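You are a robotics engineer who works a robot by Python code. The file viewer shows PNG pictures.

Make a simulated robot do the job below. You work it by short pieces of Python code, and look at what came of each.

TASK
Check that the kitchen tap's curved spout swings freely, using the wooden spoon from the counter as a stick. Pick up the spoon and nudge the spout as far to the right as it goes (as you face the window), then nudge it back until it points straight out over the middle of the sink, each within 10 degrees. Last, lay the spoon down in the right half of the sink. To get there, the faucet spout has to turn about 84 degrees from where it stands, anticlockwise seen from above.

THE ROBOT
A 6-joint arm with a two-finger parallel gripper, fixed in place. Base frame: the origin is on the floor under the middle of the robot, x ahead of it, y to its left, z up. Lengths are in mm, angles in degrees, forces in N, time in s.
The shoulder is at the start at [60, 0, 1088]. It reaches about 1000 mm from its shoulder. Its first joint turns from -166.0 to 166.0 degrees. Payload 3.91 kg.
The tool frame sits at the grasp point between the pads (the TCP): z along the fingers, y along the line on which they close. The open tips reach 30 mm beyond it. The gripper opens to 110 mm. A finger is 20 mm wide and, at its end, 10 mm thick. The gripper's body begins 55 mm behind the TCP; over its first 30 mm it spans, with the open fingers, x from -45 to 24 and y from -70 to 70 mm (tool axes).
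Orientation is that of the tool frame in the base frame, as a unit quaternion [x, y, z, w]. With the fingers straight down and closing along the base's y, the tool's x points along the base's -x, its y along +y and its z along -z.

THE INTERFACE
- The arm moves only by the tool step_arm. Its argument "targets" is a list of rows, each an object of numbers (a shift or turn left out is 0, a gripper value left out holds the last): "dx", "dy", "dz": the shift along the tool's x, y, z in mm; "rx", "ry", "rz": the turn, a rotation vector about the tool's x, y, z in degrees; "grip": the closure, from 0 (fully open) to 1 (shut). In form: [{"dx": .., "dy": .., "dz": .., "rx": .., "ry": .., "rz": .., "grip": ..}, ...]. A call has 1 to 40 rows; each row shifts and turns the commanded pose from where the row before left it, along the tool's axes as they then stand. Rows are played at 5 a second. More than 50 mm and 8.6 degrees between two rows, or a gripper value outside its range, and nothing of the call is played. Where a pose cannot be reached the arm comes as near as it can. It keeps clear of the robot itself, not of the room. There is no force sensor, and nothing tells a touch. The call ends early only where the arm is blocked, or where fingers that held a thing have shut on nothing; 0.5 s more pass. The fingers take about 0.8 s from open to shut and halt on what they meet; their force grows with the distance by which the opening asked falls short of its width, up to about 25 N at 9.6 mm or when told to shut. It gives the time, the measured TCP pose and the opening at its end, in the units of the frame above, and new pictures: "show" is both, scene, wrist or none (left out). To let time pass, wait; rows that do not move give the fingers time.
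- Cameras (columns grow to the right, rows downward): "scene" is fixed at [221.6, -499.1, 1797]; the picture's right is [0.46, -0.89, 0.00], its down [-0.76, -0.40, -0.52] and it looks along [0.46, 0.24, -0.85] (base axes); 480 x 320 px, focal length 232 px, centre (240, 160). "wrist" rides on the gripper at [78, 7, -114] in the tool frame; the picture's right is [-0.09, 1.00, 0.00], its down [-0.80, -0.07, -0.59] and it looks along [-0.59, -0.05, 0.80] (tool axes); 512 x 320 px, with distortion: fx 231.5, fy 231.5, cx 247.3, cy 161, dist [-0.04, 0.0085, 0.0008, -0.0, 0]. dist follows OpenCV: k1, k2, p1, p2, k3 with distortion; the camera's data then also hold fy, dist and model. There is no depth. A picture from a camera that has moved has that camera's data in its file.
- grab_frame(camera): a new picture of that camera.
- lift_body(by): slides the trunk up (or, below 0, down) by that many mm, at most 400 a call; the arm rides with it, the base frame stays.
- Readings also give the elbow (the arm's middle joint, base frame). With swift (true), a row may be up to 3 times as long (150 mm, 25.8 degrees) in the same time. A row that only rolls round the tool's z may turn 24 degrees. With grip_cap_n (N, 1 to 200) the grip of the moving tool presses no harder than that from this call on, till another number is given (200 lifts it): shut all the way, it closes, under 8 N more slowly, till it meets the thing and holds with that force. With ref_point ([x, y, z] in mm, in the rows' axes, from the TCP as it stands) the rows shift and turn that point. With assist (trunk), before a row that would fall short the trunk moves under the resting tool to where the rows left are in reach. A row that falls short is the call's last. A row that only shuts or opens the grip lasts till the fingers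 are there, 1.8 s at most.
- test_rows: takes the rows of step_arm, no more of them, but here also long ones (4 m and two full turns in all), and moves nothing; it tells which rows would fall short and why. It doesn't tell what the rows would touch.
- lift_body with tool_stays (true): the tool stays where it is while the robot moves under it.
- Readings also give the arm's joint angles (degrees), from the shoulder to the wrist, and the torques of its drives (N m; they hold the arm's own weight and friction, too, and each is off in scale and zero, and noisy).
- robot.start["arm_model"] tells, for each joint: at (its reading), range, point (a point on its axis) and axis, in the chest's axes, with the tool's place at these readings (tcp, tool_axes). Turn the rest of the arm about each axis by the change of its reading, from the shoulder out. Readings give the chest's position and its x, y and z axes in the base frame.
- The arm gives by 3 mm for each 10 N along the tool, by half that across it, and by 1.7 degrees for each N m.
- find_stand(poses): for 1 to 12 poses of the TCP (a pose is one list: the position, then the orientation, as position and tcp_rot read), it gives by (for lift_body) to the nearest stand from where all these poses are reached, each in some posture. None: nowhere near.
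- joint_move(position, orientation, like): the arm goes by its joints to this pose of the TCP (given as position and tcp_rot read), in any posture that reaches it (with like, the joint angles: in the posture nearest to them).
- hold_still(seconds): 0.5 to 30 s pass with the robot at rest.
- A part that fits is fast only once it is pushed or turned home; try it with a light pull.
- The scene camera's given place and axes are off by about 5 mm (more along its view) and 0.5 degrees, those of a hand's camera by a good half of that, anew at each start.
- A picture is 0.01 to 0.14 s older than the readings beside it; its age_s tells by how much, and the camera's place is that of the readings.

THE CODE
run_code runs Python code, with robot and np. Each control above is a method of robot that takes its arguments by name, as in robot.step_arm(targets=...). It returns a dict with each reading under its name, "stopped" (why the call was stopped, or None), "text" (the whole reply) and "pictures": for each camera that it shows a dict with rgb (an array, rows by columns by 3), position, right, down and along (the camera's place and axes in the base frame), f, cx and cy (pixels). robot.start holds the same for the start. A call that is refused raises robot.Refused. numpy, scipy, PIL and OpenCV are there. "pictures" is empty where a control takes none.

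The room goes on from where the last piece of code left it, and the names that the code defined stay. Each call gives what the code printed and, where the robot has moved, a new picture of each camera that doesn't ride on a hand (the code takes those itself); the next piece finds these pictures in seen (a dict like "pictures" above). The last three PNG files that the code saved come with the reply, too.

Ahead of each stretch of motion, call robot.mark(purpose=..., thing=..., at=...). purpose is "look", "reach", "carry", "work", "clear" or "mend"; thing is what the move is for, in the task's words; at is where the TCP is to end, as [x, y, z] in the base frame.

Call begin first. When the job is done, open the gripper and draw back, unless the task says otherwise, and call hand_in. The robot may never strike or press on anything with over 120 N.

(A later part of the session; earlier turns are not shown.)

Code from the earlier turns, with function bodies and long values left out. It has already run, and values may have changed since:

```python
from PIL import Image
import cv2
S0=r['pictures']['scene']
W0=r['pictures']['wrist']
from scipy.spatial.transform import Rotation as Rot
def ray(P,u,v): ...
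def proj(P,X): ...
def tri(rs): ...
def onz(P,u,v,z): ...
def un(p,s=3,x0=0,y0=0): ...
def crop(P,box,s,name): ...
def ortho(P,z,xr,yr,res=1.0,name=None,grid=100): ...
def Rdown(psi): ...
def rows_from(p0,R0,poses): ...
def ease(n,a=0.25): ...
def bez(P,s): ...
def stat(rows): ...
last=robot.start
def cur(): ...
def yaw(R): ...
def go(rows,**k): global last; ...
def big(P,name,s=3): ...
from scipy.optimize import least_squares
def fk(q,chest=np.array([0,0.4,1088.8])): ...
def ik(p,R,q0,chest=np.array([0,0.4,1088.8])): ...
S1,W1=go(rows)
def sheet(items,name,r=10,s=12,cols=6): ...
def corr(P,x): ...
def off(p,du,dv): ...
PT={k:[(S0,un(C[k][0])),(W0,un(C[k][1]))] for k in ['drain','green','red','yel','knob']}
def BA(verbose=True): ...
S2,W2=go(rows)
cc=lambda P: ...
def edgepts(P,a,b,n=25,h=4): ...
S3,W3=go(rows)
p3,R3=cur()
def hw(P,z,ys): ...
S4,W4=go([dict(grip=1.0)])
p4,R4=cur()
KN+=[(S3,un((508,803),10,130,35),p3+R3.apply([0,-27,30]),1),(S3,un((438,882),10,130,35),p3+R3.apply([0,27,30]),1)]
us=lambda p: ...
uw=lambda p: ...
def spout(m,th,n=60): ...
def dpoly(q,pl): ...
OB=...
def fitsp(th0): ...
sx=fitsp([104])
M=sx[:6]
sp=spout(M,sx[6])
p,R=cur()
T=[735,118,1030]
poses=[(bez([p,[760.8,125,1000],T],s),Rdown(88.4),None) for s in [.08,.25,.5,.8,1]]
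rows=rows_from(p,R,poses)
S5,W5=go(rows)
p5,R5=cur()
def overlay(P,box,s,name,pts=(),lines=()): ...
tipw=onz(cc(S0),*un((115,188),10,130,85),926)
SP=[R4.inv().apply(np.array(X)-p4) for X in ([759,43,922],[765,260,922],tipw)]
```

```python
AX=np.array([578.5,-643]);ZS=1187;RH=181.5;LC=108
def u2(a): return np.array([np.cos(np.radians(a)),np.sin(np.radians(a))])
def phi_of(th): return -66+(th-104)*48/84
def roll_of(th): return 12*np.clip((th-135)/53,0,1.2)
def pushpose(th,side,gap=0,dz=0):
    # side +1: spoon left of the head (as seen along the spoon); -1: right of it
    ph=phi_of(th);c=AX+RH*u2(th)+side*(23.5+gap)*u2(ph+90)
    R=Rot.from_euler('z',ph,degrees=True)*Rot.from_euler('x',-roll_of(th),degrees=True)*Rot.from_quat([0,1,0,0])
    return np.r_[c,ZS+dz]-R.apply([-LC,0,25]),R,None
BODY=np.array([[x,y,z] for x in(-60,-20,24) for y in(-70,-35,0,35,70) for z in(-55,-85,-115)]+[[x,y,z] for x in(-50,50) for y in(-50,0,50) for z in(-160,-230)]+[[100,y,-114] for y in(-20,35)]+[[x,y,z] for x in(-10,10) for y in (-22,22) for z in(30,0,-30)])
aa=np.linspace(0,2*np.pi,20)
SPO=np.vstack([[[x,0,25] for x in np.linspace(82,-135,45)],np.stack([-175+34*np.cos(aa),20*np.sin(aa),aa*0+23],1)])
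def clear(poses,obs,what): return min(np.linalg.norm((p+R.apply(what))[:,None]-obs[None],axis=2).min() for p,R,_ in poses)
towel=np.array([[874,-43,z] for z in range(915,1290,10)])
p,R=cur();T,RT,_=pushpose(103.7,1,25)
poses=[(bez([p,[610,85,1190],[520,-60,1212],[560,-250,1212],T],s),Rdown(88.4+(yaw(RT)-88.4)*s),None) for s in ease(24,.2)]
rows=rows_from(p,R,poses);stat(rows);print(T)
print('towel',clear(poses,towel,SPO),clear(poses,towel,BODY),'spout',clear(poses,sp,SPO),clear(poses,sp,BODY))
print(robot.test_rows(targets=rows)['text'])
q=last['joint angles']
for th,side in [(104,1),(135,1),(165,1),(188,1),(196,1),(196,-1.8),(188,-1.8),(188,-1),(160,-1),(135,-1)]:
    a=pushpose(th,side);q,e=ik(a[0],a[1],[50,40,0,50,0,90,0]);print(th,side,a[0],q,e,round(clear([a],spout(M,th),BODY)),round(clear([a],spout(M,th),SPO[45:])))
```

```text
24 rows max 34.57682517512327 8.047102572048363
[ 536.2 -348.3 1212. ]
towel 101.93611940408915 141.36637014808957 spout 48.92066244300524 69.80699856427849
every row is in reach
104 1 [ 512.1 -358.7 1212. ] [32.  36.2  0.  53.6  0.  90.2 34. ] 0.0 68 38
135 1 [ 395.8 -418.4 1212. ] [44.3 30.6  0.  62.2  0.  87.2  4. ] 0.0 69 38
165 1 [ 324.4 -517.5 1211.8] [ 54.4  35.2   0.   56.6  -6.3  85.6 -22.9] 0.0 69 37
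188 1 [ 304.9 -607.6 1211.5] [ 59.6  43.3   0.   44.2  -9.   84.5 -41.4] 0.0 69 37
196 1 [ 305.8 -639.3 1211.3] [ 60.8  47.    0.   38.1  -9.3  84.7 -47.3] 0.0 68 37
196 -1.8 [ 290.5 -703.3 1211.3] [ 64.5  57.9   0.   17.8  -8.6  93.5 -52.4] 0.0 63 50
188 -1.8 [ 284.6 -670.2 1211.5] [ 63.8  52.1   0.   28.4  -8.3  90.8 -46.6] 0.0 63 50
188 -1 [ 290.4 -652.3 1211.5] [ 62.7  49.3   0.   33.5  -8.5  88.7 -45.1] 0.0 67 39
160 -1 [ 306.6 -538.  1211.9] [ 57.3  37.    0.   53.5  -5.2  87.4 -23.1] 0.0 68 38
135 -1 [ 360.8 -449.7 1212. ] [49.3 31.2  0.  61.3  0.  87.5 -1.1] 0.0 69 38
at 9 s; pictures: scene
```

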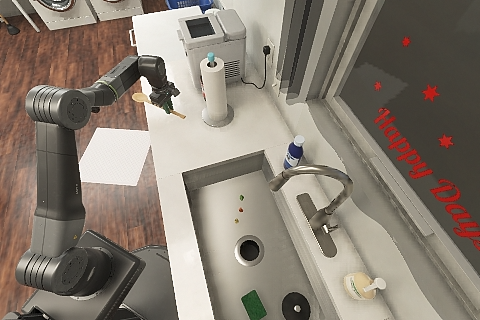

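```python
poses=[(bez([p,[560,85,1190],[490,-60,1212],[560,-250,1212],T],s),Rdown(88.4+(yaw(RT)-88.4)*s),None) for s in ease(24,.2)]
rows=rows_from(p,R,poses);stat(rows)
print('towel',clear(poses,towel,SPO),clear(poses,towel,BODY),'spout',clear(poses,sp,SPO),clear(poses,sp,BODY),'max x',max((a+b.apply(SPO))[:,0].max() for a,b,_ in poses))
t=robot.test_rows(targets=rows)['text'];print(t);assert 'every row' in t
robot.mark(purpose='carry',thing='wooden spoon',at=T.tolist())
S6,W6=go(rows);p6,R6=cur()
SP=[np.array(x) for x in([82,0,23],[-135,0,25],[-108,0,25],[-213,0,23])]
overlay(S6,(120,80,400,320),5,'a.png',[p6+R6.apply(x) for x in SP],[(sp,(0,255,0))]);overlay(W6,(0,0,512,320),3,'w.png',[],[(sp,(0,255,0))])
```

```text
24 rows max 38.0597146911118 8.047102572048363
towel 125.67454225084299 142.33308145041403 spout 48.92066244300524 69.80699856427849 max x 757.3306004304443
every row is in reach
time_s: 15.3
position: [535.9, -348.5, 1211.6]
tcp_rot: [0.547, 0.837, 0.001, -0.001]
gripper_width: 14.4
joint angles: [29.8, 37.7, 0.0, 51.0, 0.1, 91.4, 36.5]
joint torques: [-0.87, -23.16, -1.01, -8.44, -0.86, 0.13, -0.08]
elbow: [254.1, -109.6, 1459.3]
joints allow a turn about the tool's z of: [130.0, -200.0]
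trunk travel left (down, up): [-503.0, 37.0]
chest position: [0.8, -1.6, 1088.4]
chest axes: [[1.0, 0.0, -0.0012], [0.0, 1.0, 0.0011], [0.0012, -0.0011, 1.0]]
yaw -66.33115260925355
at 15 s; pictures: scene, a.png, w.png
```

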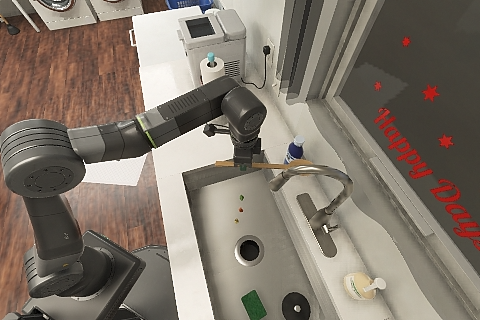

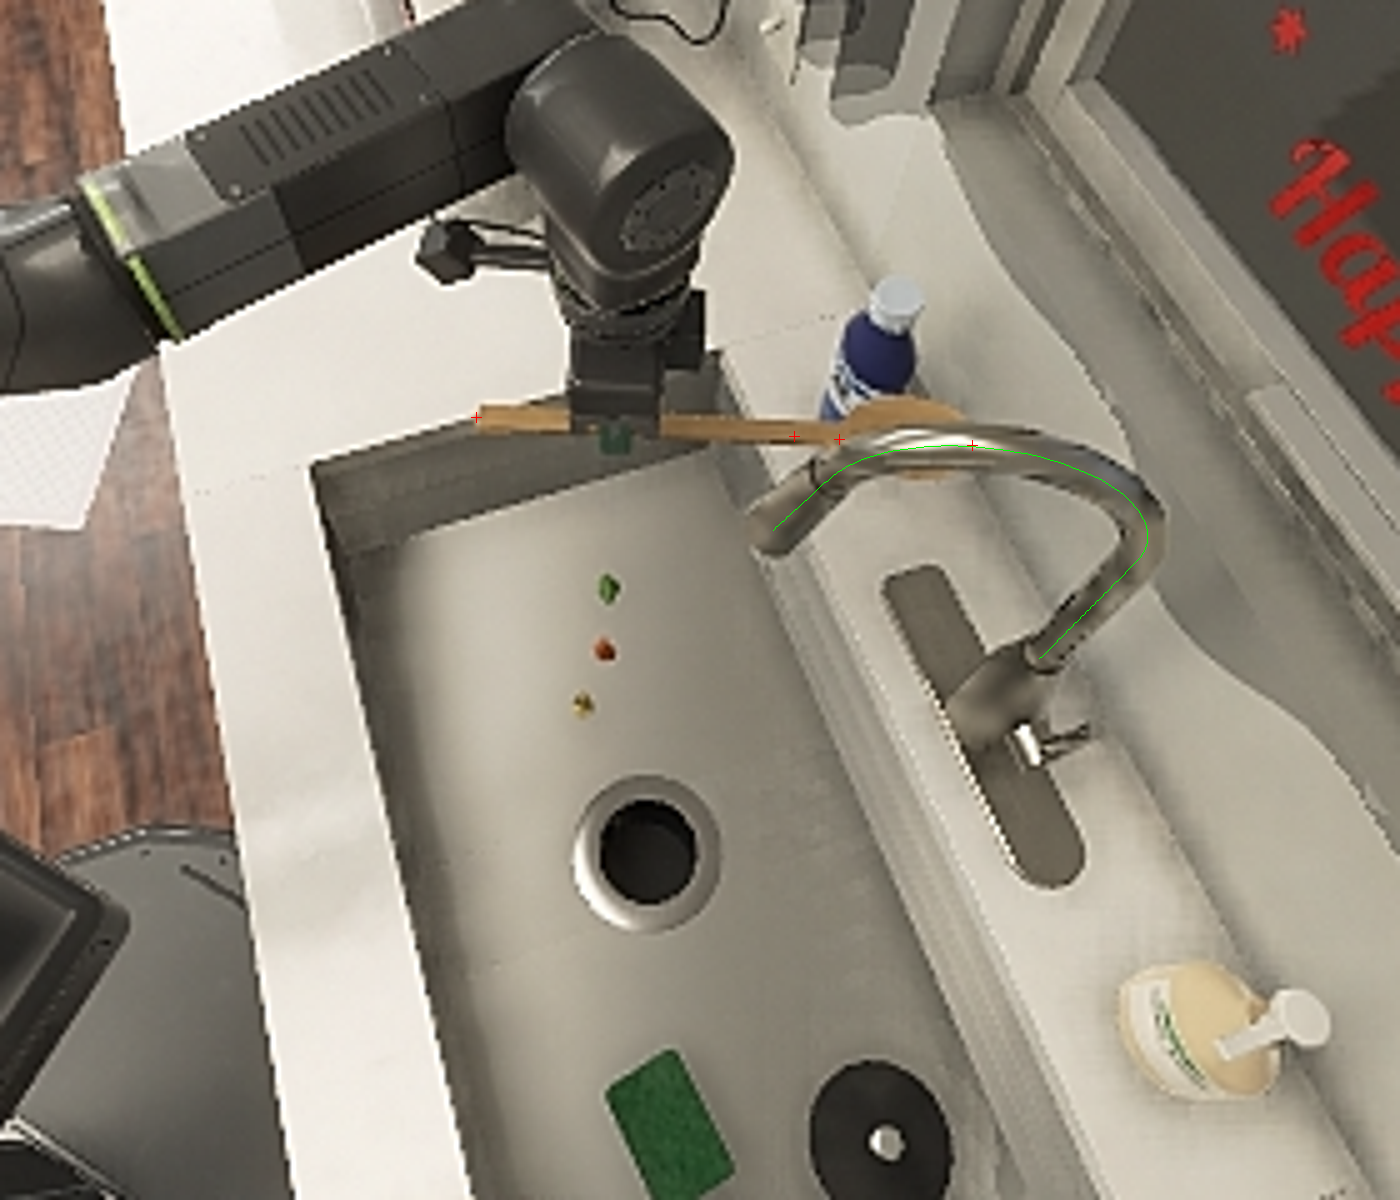

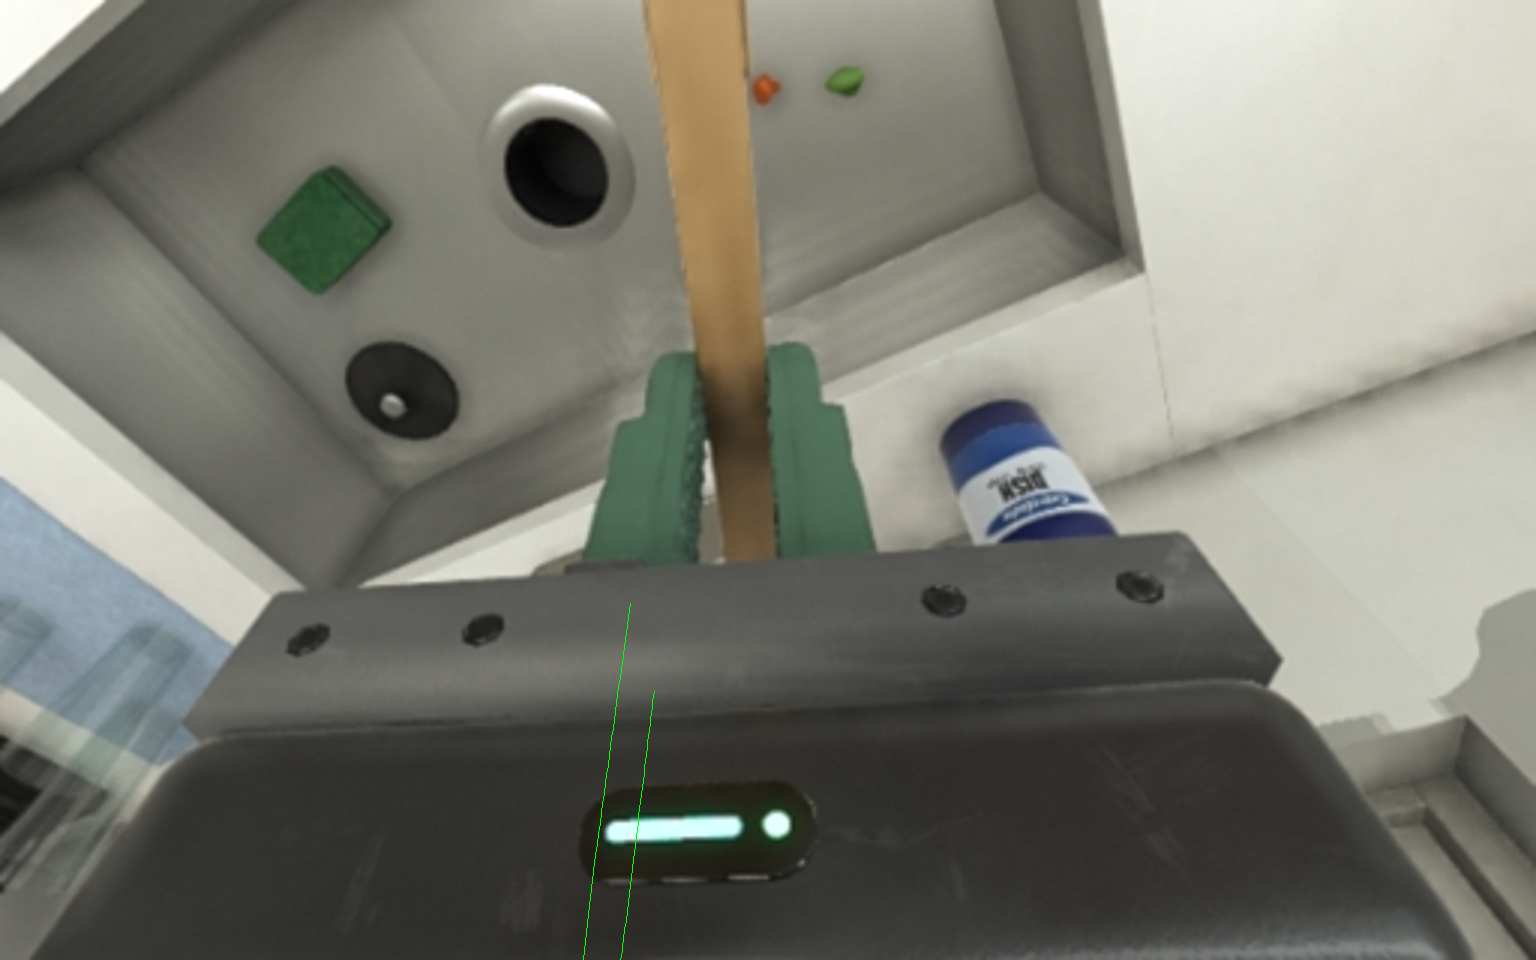

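```python
p,R=cur()
poses=[pushpose(103.7,1,g) for g in (18,10,4)]+[pushpose(t,1) for t in (104,105.7,108,111,114,117,120,123,125)]
rows=rows_from(p,R,poses);stat(rows)
robot.mark(purpose='work',thing='faucet spout',at=poses[-1][0].tolist())
S7,W7=go(rows);p7,R7=cur()
overlay(S7,(160,110,400,320),5,'a.png',[p7+R7.apply(x) for x in SP],[(spout(M,125),(0,255,0))]);big(W7,'w.png')
```

```text
12 rows max 12.801055537789 1.7142857142857255
time_s: 18.1
position: [429.8, -394.1, 1213.1]
tcp_rot: [0.455, 0.89, 0.001, 0.001]
gripper_width: 14.4
joint angles: [39.9, 30.7, 0.0, 61.8, 0.0, 87.4, 14.2]
joint torques: [-0.7, -20.23, -1.04, -8.52, -1.17, -0.01, 0.02]
elbow: [192.3, -113.6, 1486.1]
joints allow a turn about the tool's z of: [150.0, -180.0]
trunk travel left (down, up): [-503.0, 37.0]
chest position: [0.4, -1.6, 1088.4]
chest axes: [[1.0, 0.0, -0.0008], [0.0, 1.0, 0.0011], [0.0008, -0.0011, 1.0]]
yaw -54.15556996788283
at 18 s; pictures: scene, a.png, w.png
```

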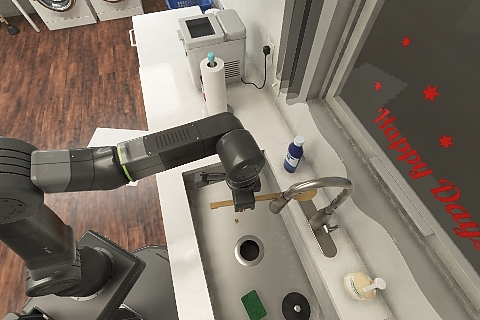

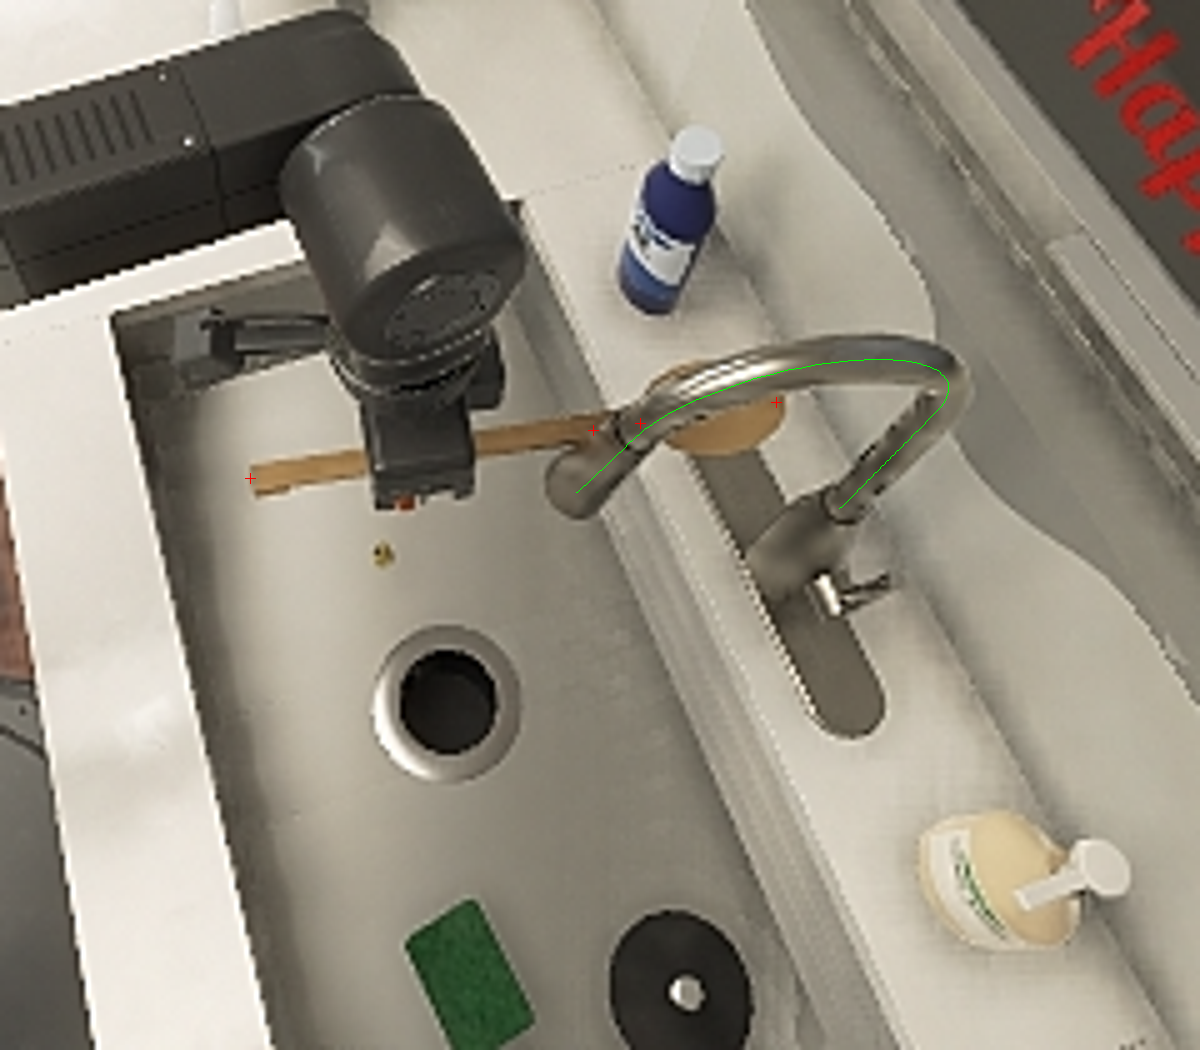

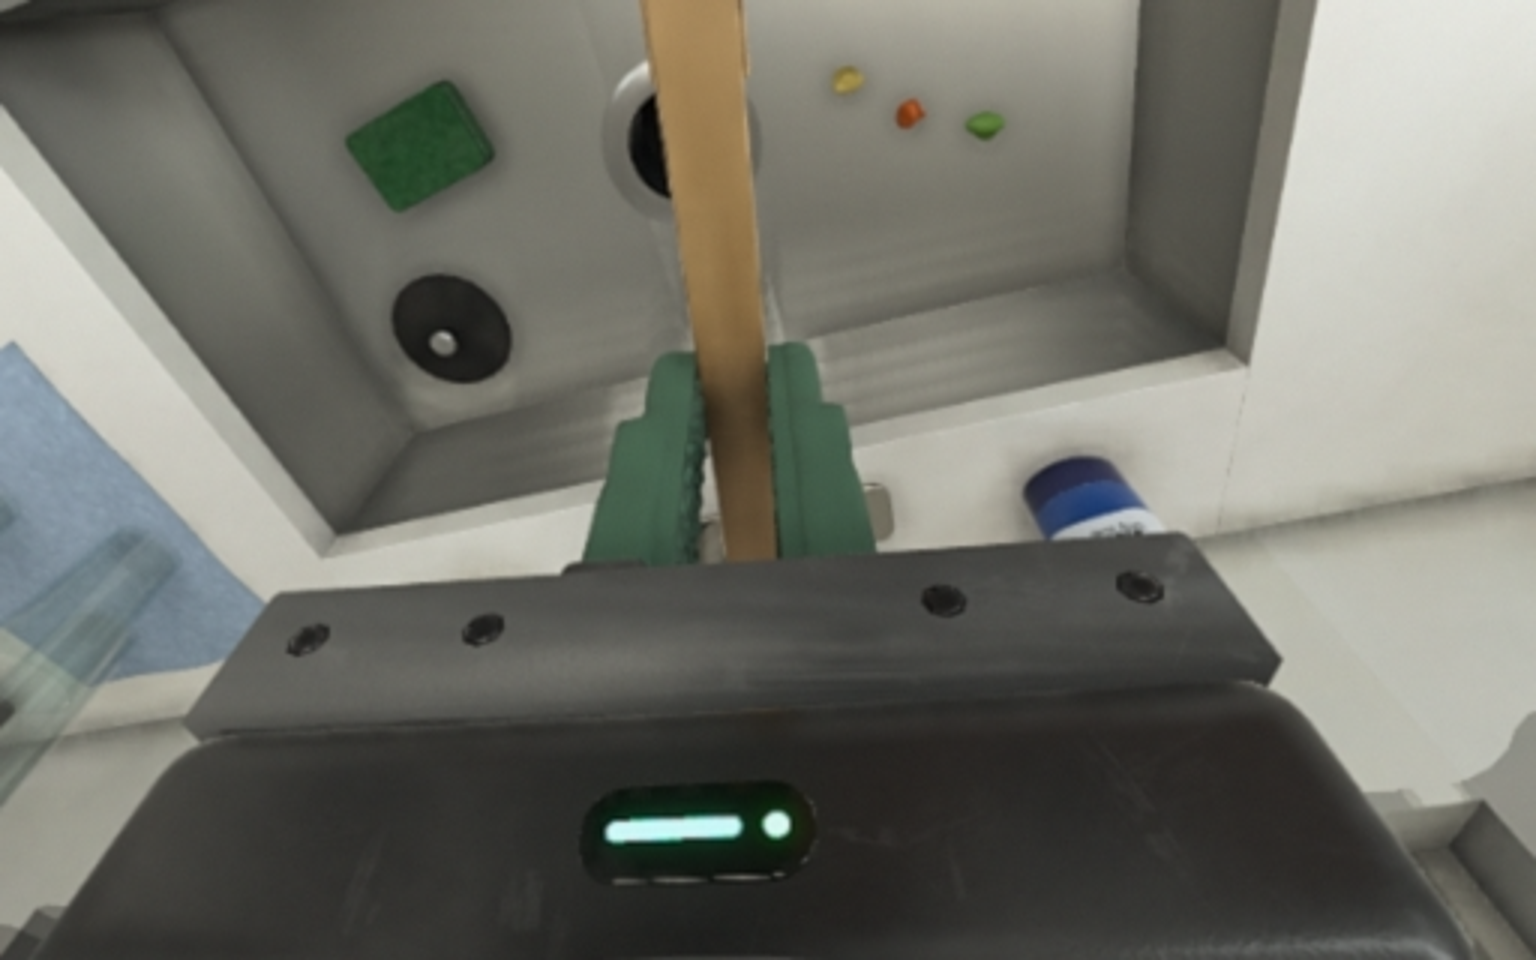

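```python
p,R,_=poses[-1]
poses=[pushpose(125+61*s,1) for s in ease(21,.15)]
rows=rows_from(p,R,poses);stat(rows)
t=robot.test_rows(targets=rows)['text'];print(t);assert 'every row' in t
robot.mark(purpose='work',thing='faucet spout',at=poses[-1][0].tolist())
S8,W8=go(rows);p8,R8=cur();print(poses[-1][0],yaw(poses[-1][1]))
overlay(S8,(160,110,400,320),5,'a.png',[p8+R8.apply(x) for x in SP],[(spout(M,185),(0,255,0))]);big(W8,'w.png')
```

```text
21 rows max 14.500466717512031 2.0996300227739395
every row is in reach
time_s: 22.8
position: [304.3, -598.9, 1210.6]
tcp_rot: [0.168, 0.981, -0.099, -0.018]
gripper_width: 14.5
joint angles: [59.3, 41.8, 0.0, 46.4, -9.0, 84.3, -39.5]
joint torques: [-0.11, -25.44, -0.99, -8.78, -1.36, -0.29, 0.02]
elbow: [187.8, -216.3, 1444.0]
joints allow a turn about the tool's z of: [210.0, -130.0]
trunk travel left (down, up): [-503.0, 37.0]
chest position: [1.3, -2.0, 1088.1]
chest axes: [[1.0, 0.0001, -0.0006], [-0.0001, 1.0, 0.0018], [0.0006, -0.0018, 1.0]]
yaw -19.447580884854602
[ 305.3 -599.6 1211.5] -19.142857142857142
at 23 s; pictures: scene, a.png, w.png
```

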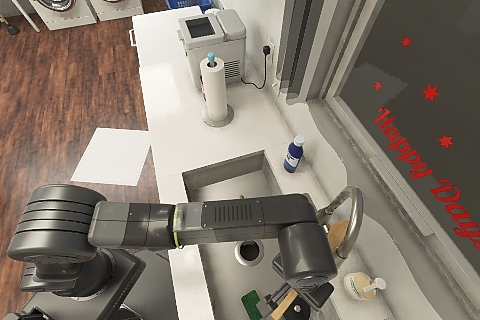

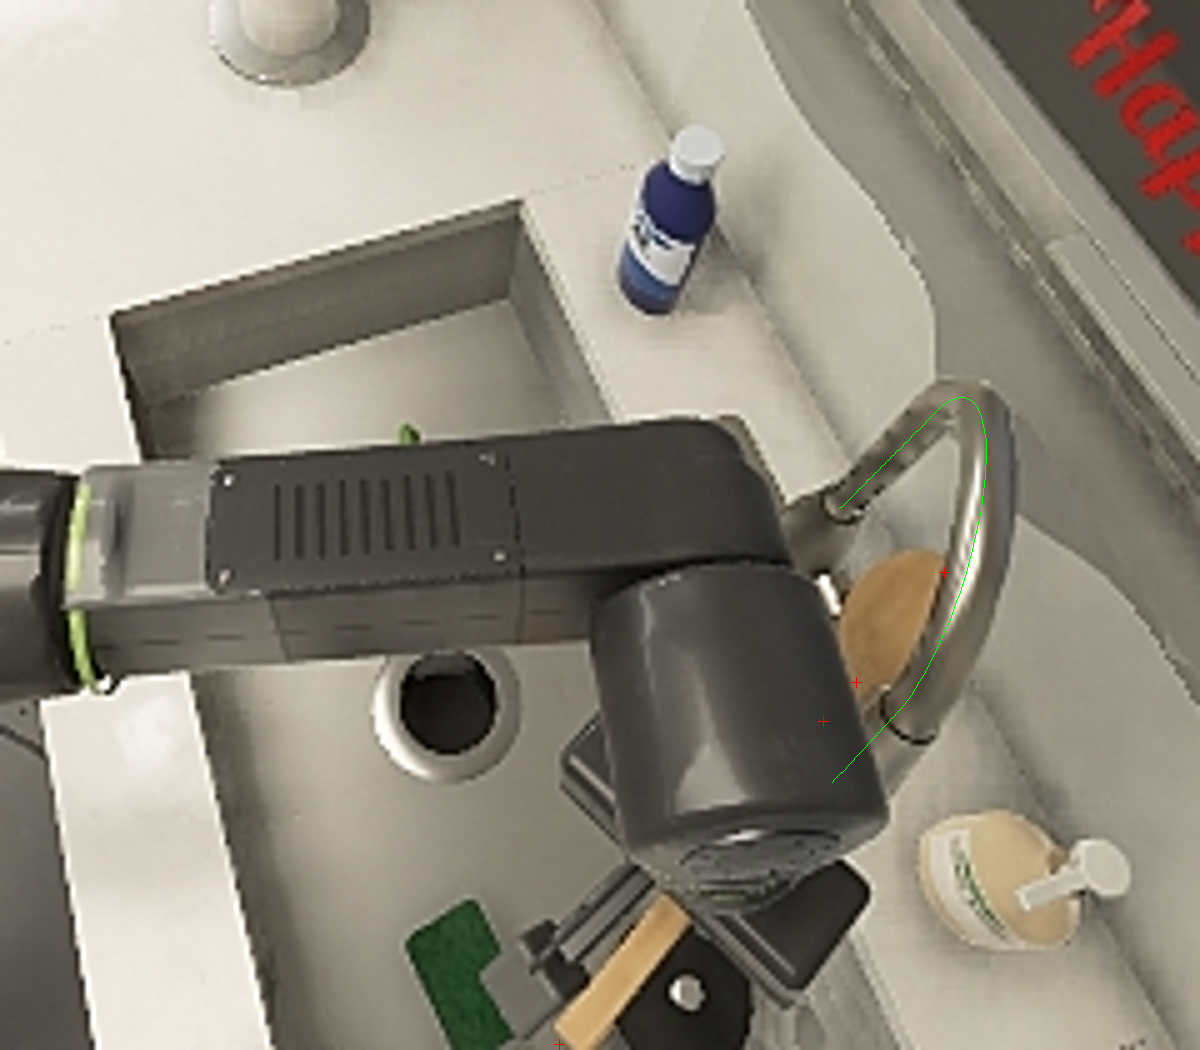

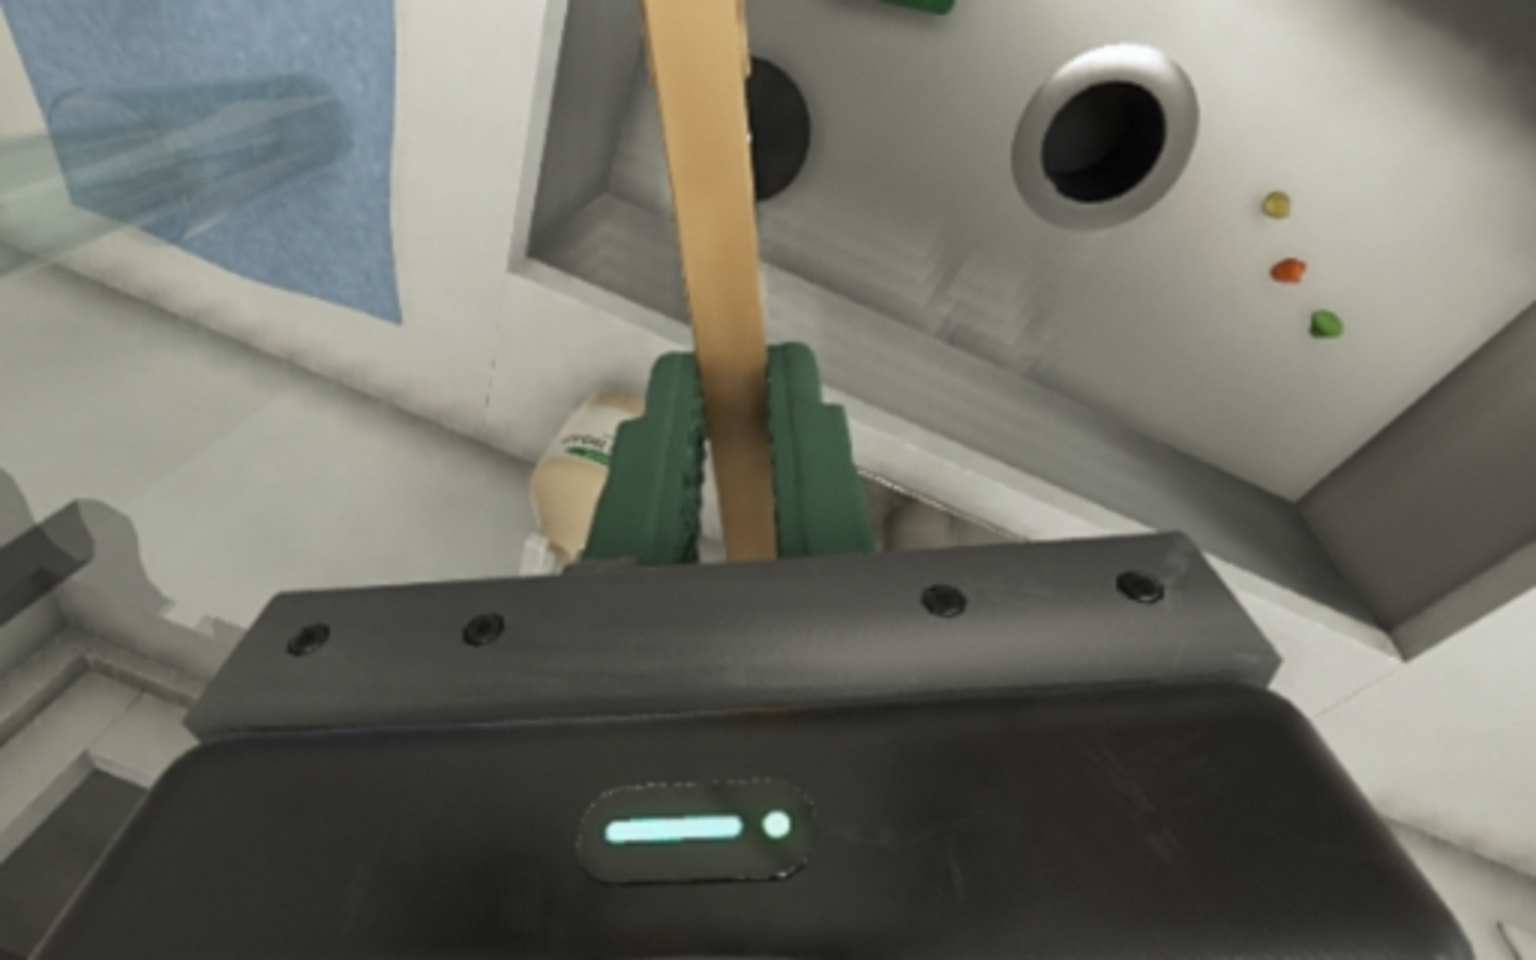

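```python
PT['green']+=[(W6,un((845,81))),(W7,un((985,125))),(W8,un((1326,324)))]
PT['red']+=[(W6,un((765,89))),(W7,un((909,113))),(W8,un((1289,270)))]
PT['yel']+=[(W7,un((847,80))),(W8,un((1277,204)))]
PT['knob']+=[(W6,un((392,406))),(W7,un((442,344)))]
PT['drain']+=[(W6,un((556,172))),(W8,un((1103,141)))]
PT['BL']+=[(W6,un((1145,272))),(W7,un((1249,365))),(W8,un((1405,661)))]
PT['BR']=[(W7,un((322,557))),(W8,un((507,270)))]
cs,cw,zc,XX=BA()
u5=lambda p:un(p,5,160,110)
crop(S7,(255,160,375,280),8,'a.png');crop(S8,(275,170,385,280),8,'b.png')
def spoonang(P):
    g=(P['rgb'][...,0].astype('f')-P['rgb'][...,2]);out=[]
    for rows_ in (range(28,45),range(90,110)):
        v=g[list(rows_)].mean(0)[205:270];m=np.clip((v-25)/20,0,1);out.append(round(float((m*np.arange(205,270)).sum()/m.sum()),2))
    return out
print([spoonang(P) for P in (W4,W5,W6,W7,W8)])
```

```text
scene [2.21, 3.16, 5.79, -0.53, 0.31, 0.75] wrist [2.39, 0.44, -0.62, -0.12, -0.03, 0.13] zc 906.982297755491 1.756963873774103 rms 0.6623559623825891 max 1.9411656258576215
drain [ 405.8 -449.8  705.5] [0.8 0.8 2.6]
green [ 609.2 -309.6  711.3] [1.1 0.8 2.6]
red [ 551.7 -334.8  712. ] [0.9 0.8 2.5]
yel [ 495.2 -341.4  712.8] [1.1 0.9 2.8]
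knob [ 294.6 -706.8  735.7] [1.  2.3 3.7]
FL [526.7 -63.9 907. ] [1.4 1.3 1.8]
BL [ 796.  -332.4  907. ] [1.2 0.7 1.7]
mat2 [557.2 655.1   5.9] [3.2 3.9 4.9]
mat4 [ 876.4 1411.7    6. ] [4.5 6.4 5. ]
send [759.3  42.2 916.6] [0.5 0.5 2.2]
neck [768.4 263.2 915.7] [1.3 3.4 3.9]
hn [751.3  60.3 924.5] [0.4 0.6 3.7]
BR [ 290.8 -839.2  906.9] [0.8 1.7 1.8]
[[234.84, 241.57], [234.51, 241.42], [237.94, 241.05], [233.82, 241.06], [233.65, 241.06]]
at 23 s; pictures: a.png, b.png
```

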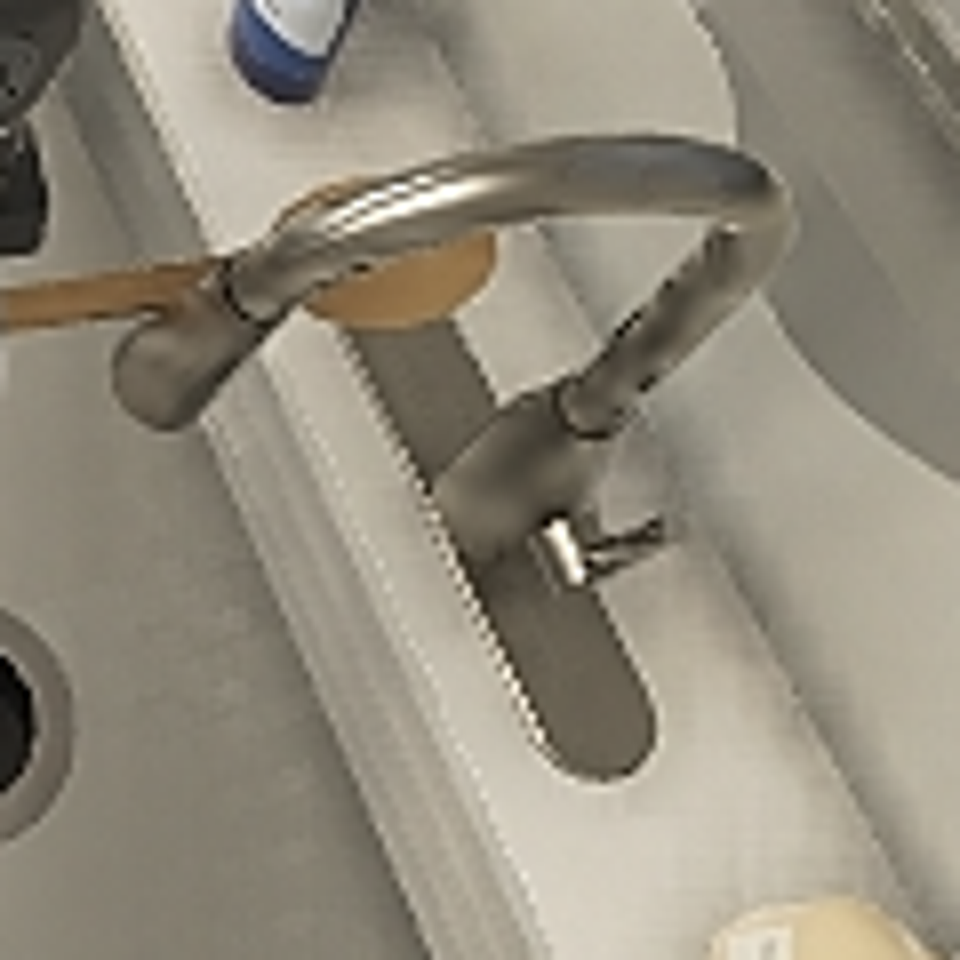

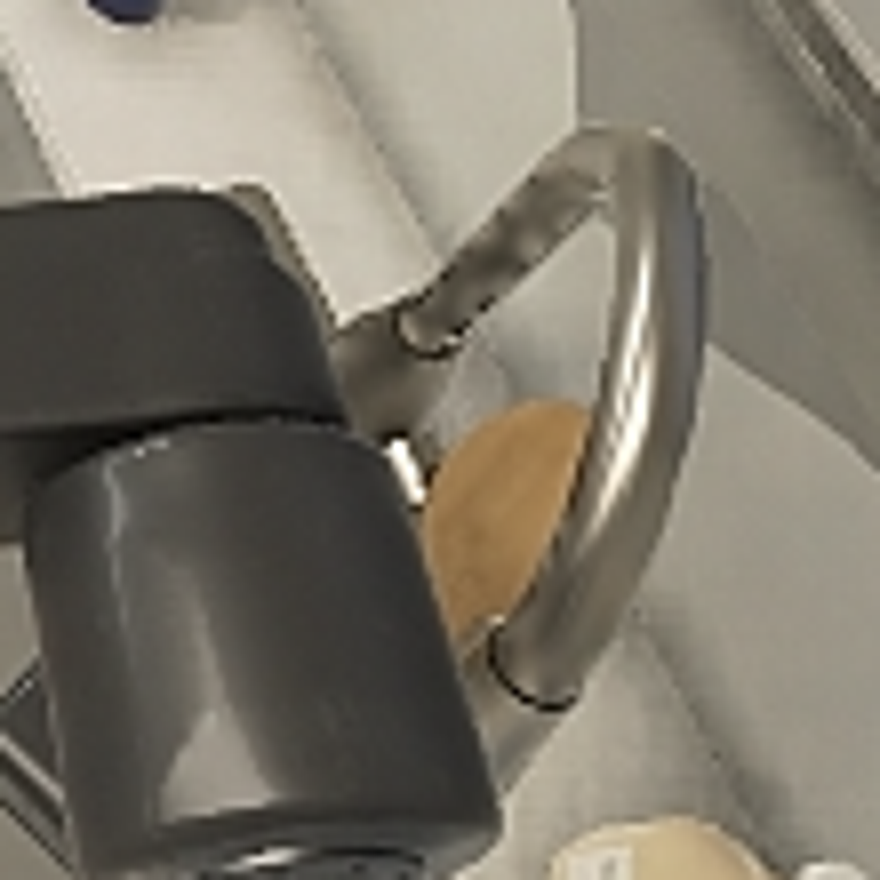

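```python
a7=lambda p:un(p,8,255,160);a8=lambda p:un(p,8,275,170)
OB=OB[:2]+[(S7,1,[a7(a) for a in [(590,405),(665,335),(740,255),(700,178),(600,173),(500,186),(400,211),(320,248),(260,288)]],a7((158,383))),
 (S8,2,[a8(a) for a in [(432,325),(500,257),(570,188),(655,220),(660,300),(645,400),(617,500),(575,600),(540,660)]],None)]
sx=fitsp([104,124,187]);M=sx[:6];print(spout(M,sx[8])[[-30,-1]])
a=pushpose(186,1);print(AX+RH*u2(186), spout(M,sx[8])[-13])
print(np.degrees(np.arctan2(*(XX['BL']-XX['BR'])[1::-1])),(XX['BL']+XX['BR'])/2)
overlay(S8,(275,170,385,280),8,'a.png',[p8+R8.apply(x) for x in SP],[(spout(M,sx[8]),(0,255,0))])
```

```text
[ 573.6 -644.5 1207.9   86.3  164.9   80.8  103.3  123.8  186.3] [ 0.3  0.3  0.4 -0.9  0.4  0.4  0.3  0.   0.1 -0.3 -0.1 -0.2  0.1 -0.3
  0.1  0.4 -0.7 -0.1 -0.1 -0.2  0.3 -0.   0.   0.1  0.2  0.4 -0.1 -0.2
  0.2 -0.3 -0.   0.   0.2  0.6  0.1  0.1  0.1  0.  -0.3]
[[ 404.9 -662.9 1230.5]
 [ 383.9 -665.2 1152.5]]
[ 398. -662.] [ 392.6 -664.3 1184.8]
45.095267085364874 [ 543.4 -585.8  907. ]
at 23 s; pictures: a.png
```

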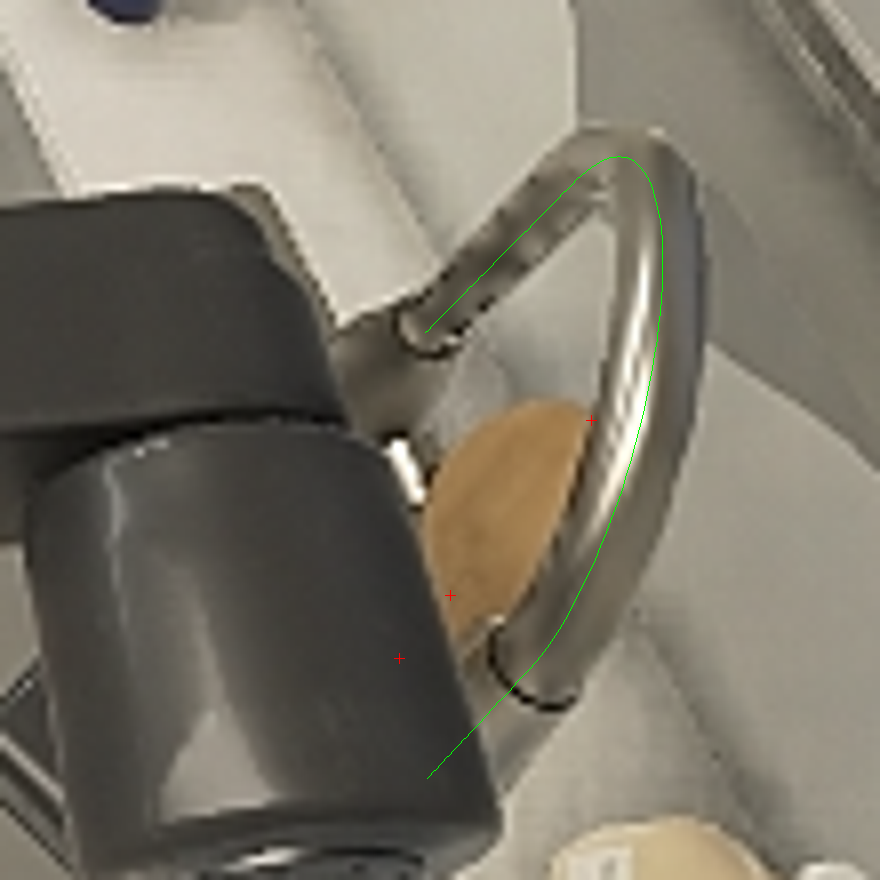

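```python
p,R,_=poses[-1]
poses=[pushpose(t,1) for t in (187,188,189,189.5)]
rows=rows_from(p,R,poses);stat(rows)
robot.mark(purpose='work',thing='faucet spout',at=poses[-1][0].tolist())
S9,W9=go(rows);p9,R9=cur();print(poses[-1][0],yaw(poses[-1][1]))
print([spoonang(P) for P in (W8,W9)])
overlay(S9,(275,170,385,280),8,'a.png',[p9+R9.apply(x) for x in SP],[(spout(M,186.3),(0,255,0)),(spout(M,189.8),(0,0,255))]);big(W9,'w.png',2)
```

```text
4 rows max 3.989629201002911 0.6146494791895263
time_s: 24.0
position: [303.2, -612.9, 1211.3]
tcp_rot: [0.148, 0.983, -0.108, -0.017]
gripper_width: 14.5
joint angles: [59.9, 43.3, 0.0, 44.2, -9.3, 83.9, -42.3]
joint torques: [-0.05, -25.52, -0.92, -9.14, -1.34, -0.64, 0.14]
elbow: [188.1, -222.5, 1438.4]
joints allow a turn about the tool's z of: [210.0, -130.0]
trunk travel left (down, up): [-503.0, 37.0]
chest position: [1.2, -1.9, 1088.0]
chest axes: [[1.0, 0.0001, -0.0006], [-0.0001, 1.0, 0.0017], [0.0006, -0.0017, 1.0]]
yaw -17.133391304096715
[ 304.8 -613.6 1211.4] -17.142857142857142
[[233.65, 241.06], [233.46, 241.03]]
at 24 s; pictures: scene, a.png, w.png
```

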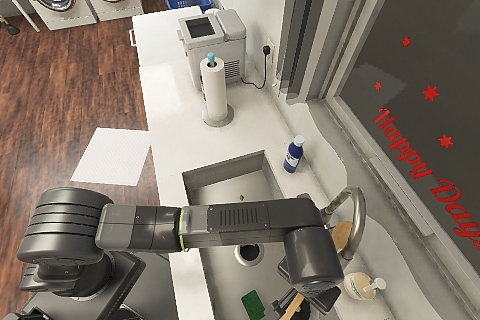

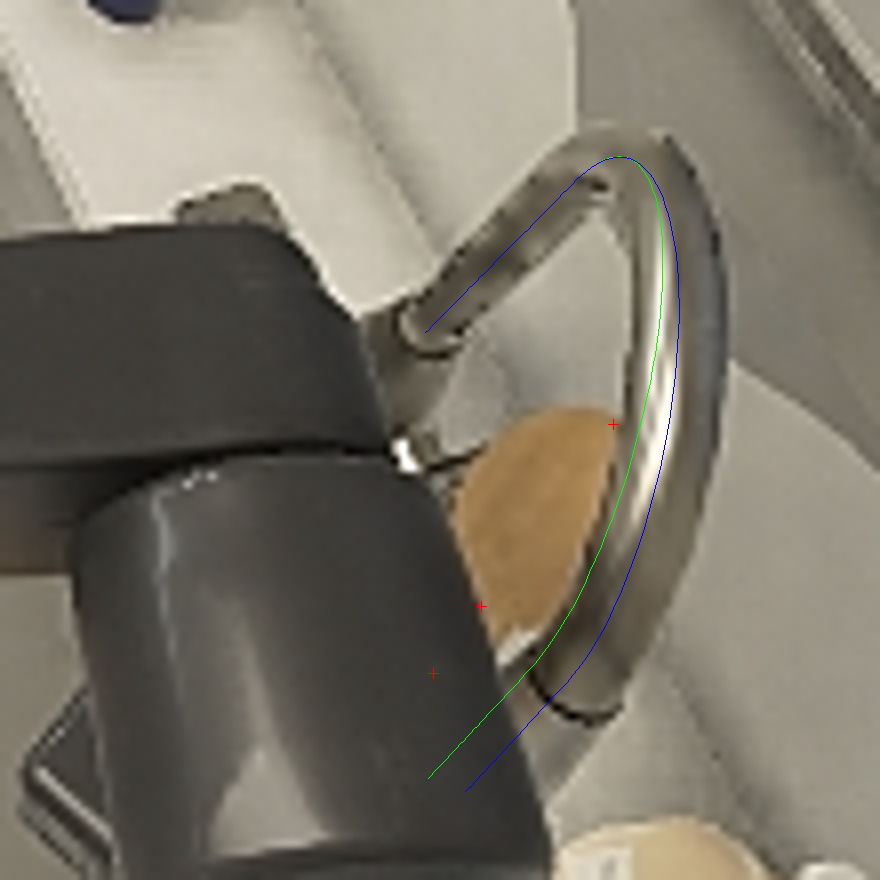

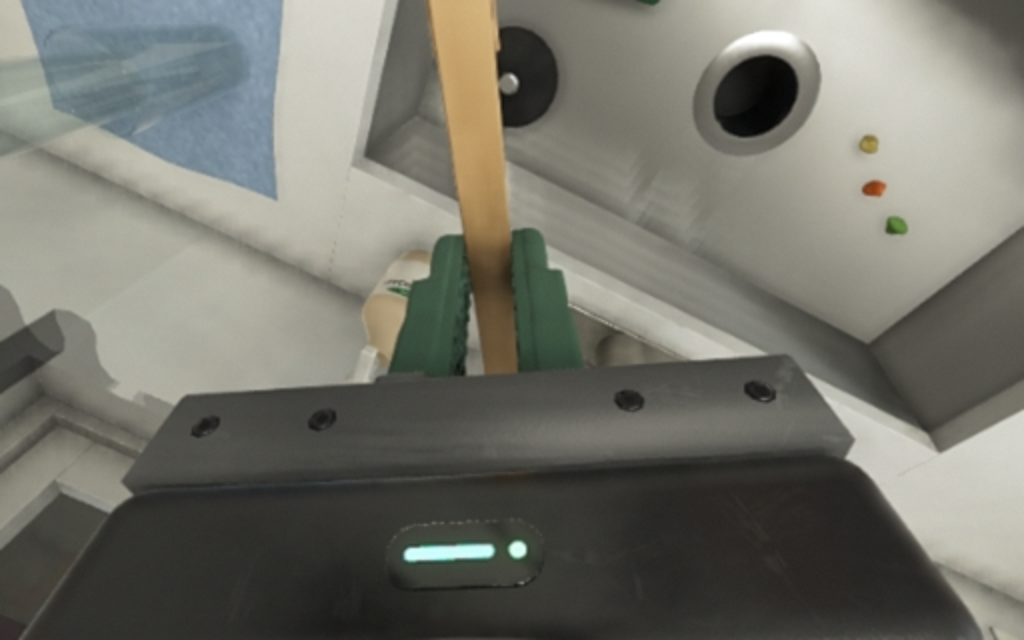

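```python
p,R,_=poses[-1]
poses=[pushpose(t,1) for t in (190.5,191.7,192.9,194,195,195.8)]
rows=rows_from(p,R,poses);stat(rows)
robot.mark(purpose='work',thing='faucet spout',at=poses[-1][0].tolist())
S10,W10=go(rows);p10,R10=cur();print(poses[-1][0],yaw(poses[-1][1]))
print([spoonang(P) for P in (W8,W9,W10)])
overlay(S10,(275,170,385,280),8,'a.png',[p10+R10.apply(x) for x in SP],[(spout(M,190.2),(0,255,0)),(spout(M,196.5),(0,0,255))]);big(W10,'w.png',2)
```

```text
6 rows max 4.7637349207677016 0.7375791925174571
time_s: 25.7
position: [305.2, -635.7, 1212.3]
tcp_rot: [0.109, 0.987, -0.118, -0.016]
gripper_width: 17.9
joint angles: [60.7, 46.1, 0.0, 39.4, -9.4, 84.5, -48.0]
joint torques: [2.11, -26.42, -1.0, -10.75, -1.58, -1.54, 0.54]
elbow: [195.8, -239.8, 1424.1]
joints allow a turn about the tool's z of: [220.0, -120.0]
trunk travel left (down, up): [-503.0, 37.0]
chest position: [0.4, -0.3, 1088.2]
chest axes: [[1.0, 0.0, -0.0005], [0.0, 1.0, 0.0011], [0.0005, -0.0011, 1.0]]
yaw -12.644163496104799
[ 305.8 -638.5 1211.3] -13.542857142857137
[[233.65, 241.06], [233.46, 241.03], [218.75, 235.39]]
at 26 s; pictures: scene, a.png, w.png
```

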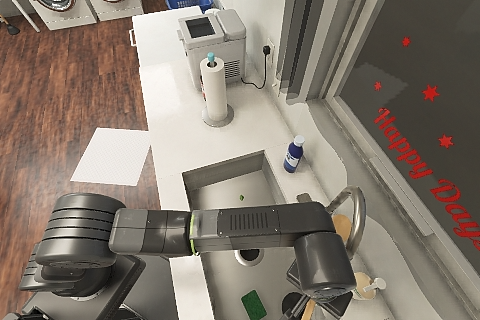

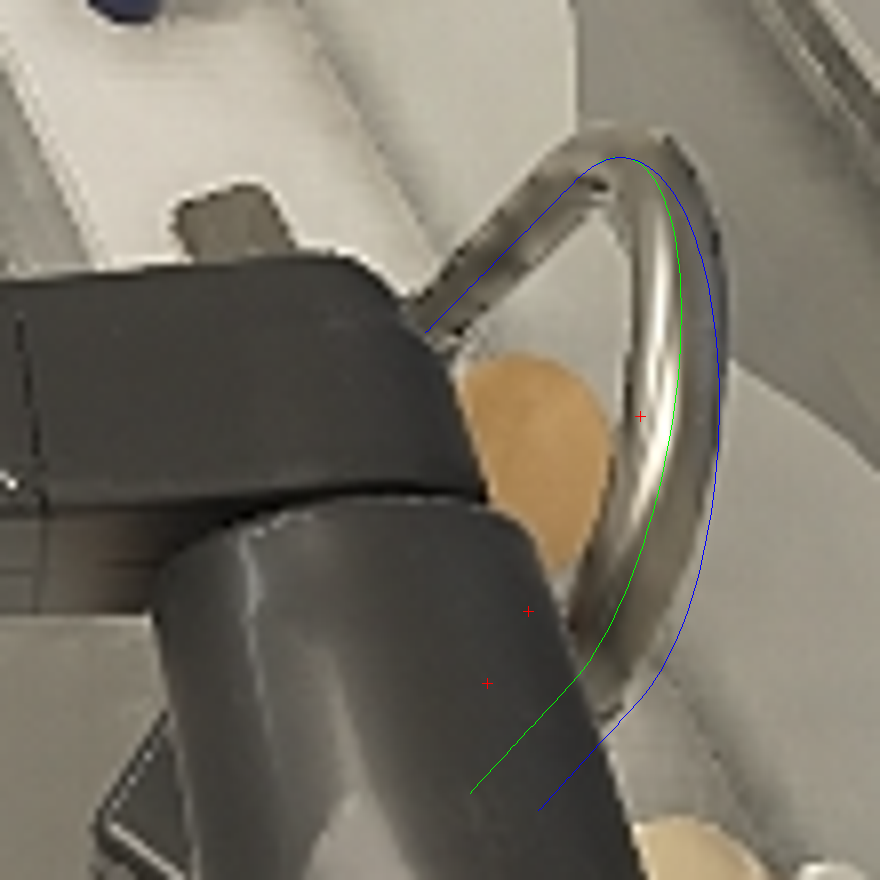

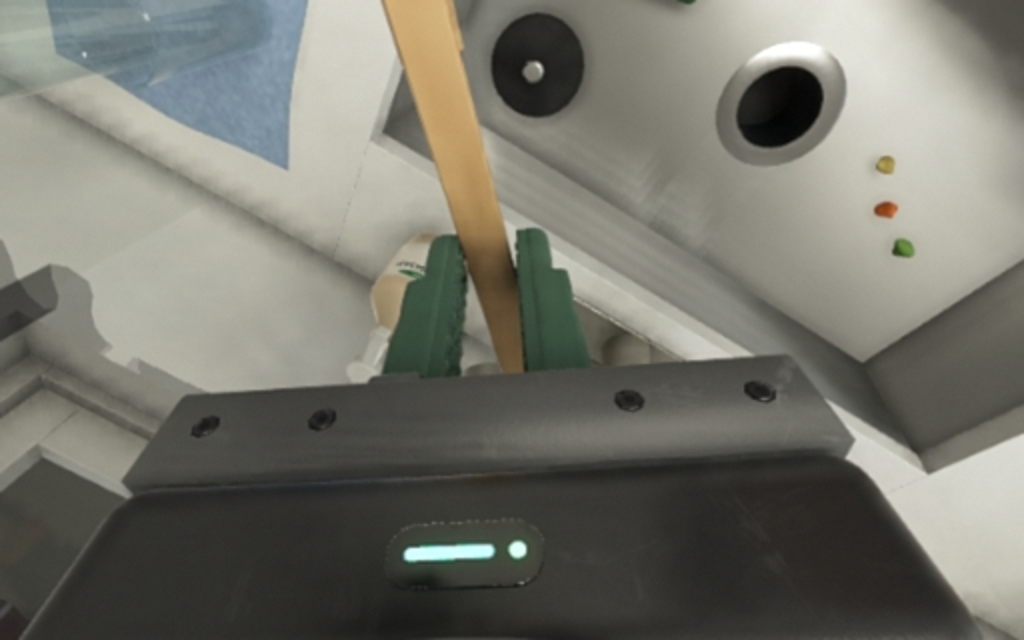

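```python
p,R,_=poses[-1]
poses=[pushpose(t,1) for t in (194.5,192.7,190.8)]+[pushpose(189.5,1,3,0),pushpose(189.5,1,8,-5),pushpose(189.5,1,10,-16)]
rows=rows_from(p,R,poses);stat(rows)
robot.mark(purpose='reach',thing='right side of the faucet spout',at=poses[-1][0].tolist())
S11,W11=go(rows);p11,R11=cur();print(poses[-1][0],yaw(poses[-1][1]))
print([spoonang(P) for P in (W8,W9,W10,W11)])
overlay(S11,(250,170,385,320),7,'a.png',[p11+R11.apply(x) for x in SP],[(spout(M,190.2),(0,255,0))])
Image.fromarray(np.hstack([P['rgb'][:200,190:300] for P in (W4,W9,W11)])).resize((1650,1000),Image.BICUBIC).save('w.png')
```

```text
6 rows max 11.180339887498942 1.1678322963097765
time_s: 27.9
position: [308.8, -605.1, 1195.5]
tcp_rot: [0.151, 0.983, -0.106, -0.019]
gripper_width: 14.5
joint angles: [59.0, 42.8, 0.0, 47.6, -9.6, 81.5, -40.8]
joint torques: [-0.62, -25.23, -0.82, -8.45, -1.06, -0.19, -0.09]
elbow: [190.0, -217.6, 1436.4]
joints allow a turn about the tool's z of: [210.0, -130.0]
trunk travel left (down, up): [-503.0, 37.0]
chest position: [1.5, -3.1, 1088.3]
chest axes: [[1.0, 0.0, -0.0006], [0.0, 1.0, 0.002], [0.0006, -0.002, 1.0]]
yaw -17.499153694530357
[ 307.7 -604.  1195.4] -17.142857142857142
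[[233.65, 241.06], [233.46, 241.03], [218.75, 235.39], [233.54, 241.03]]
at 28 s; pictures: scene, a.png, w.png
```

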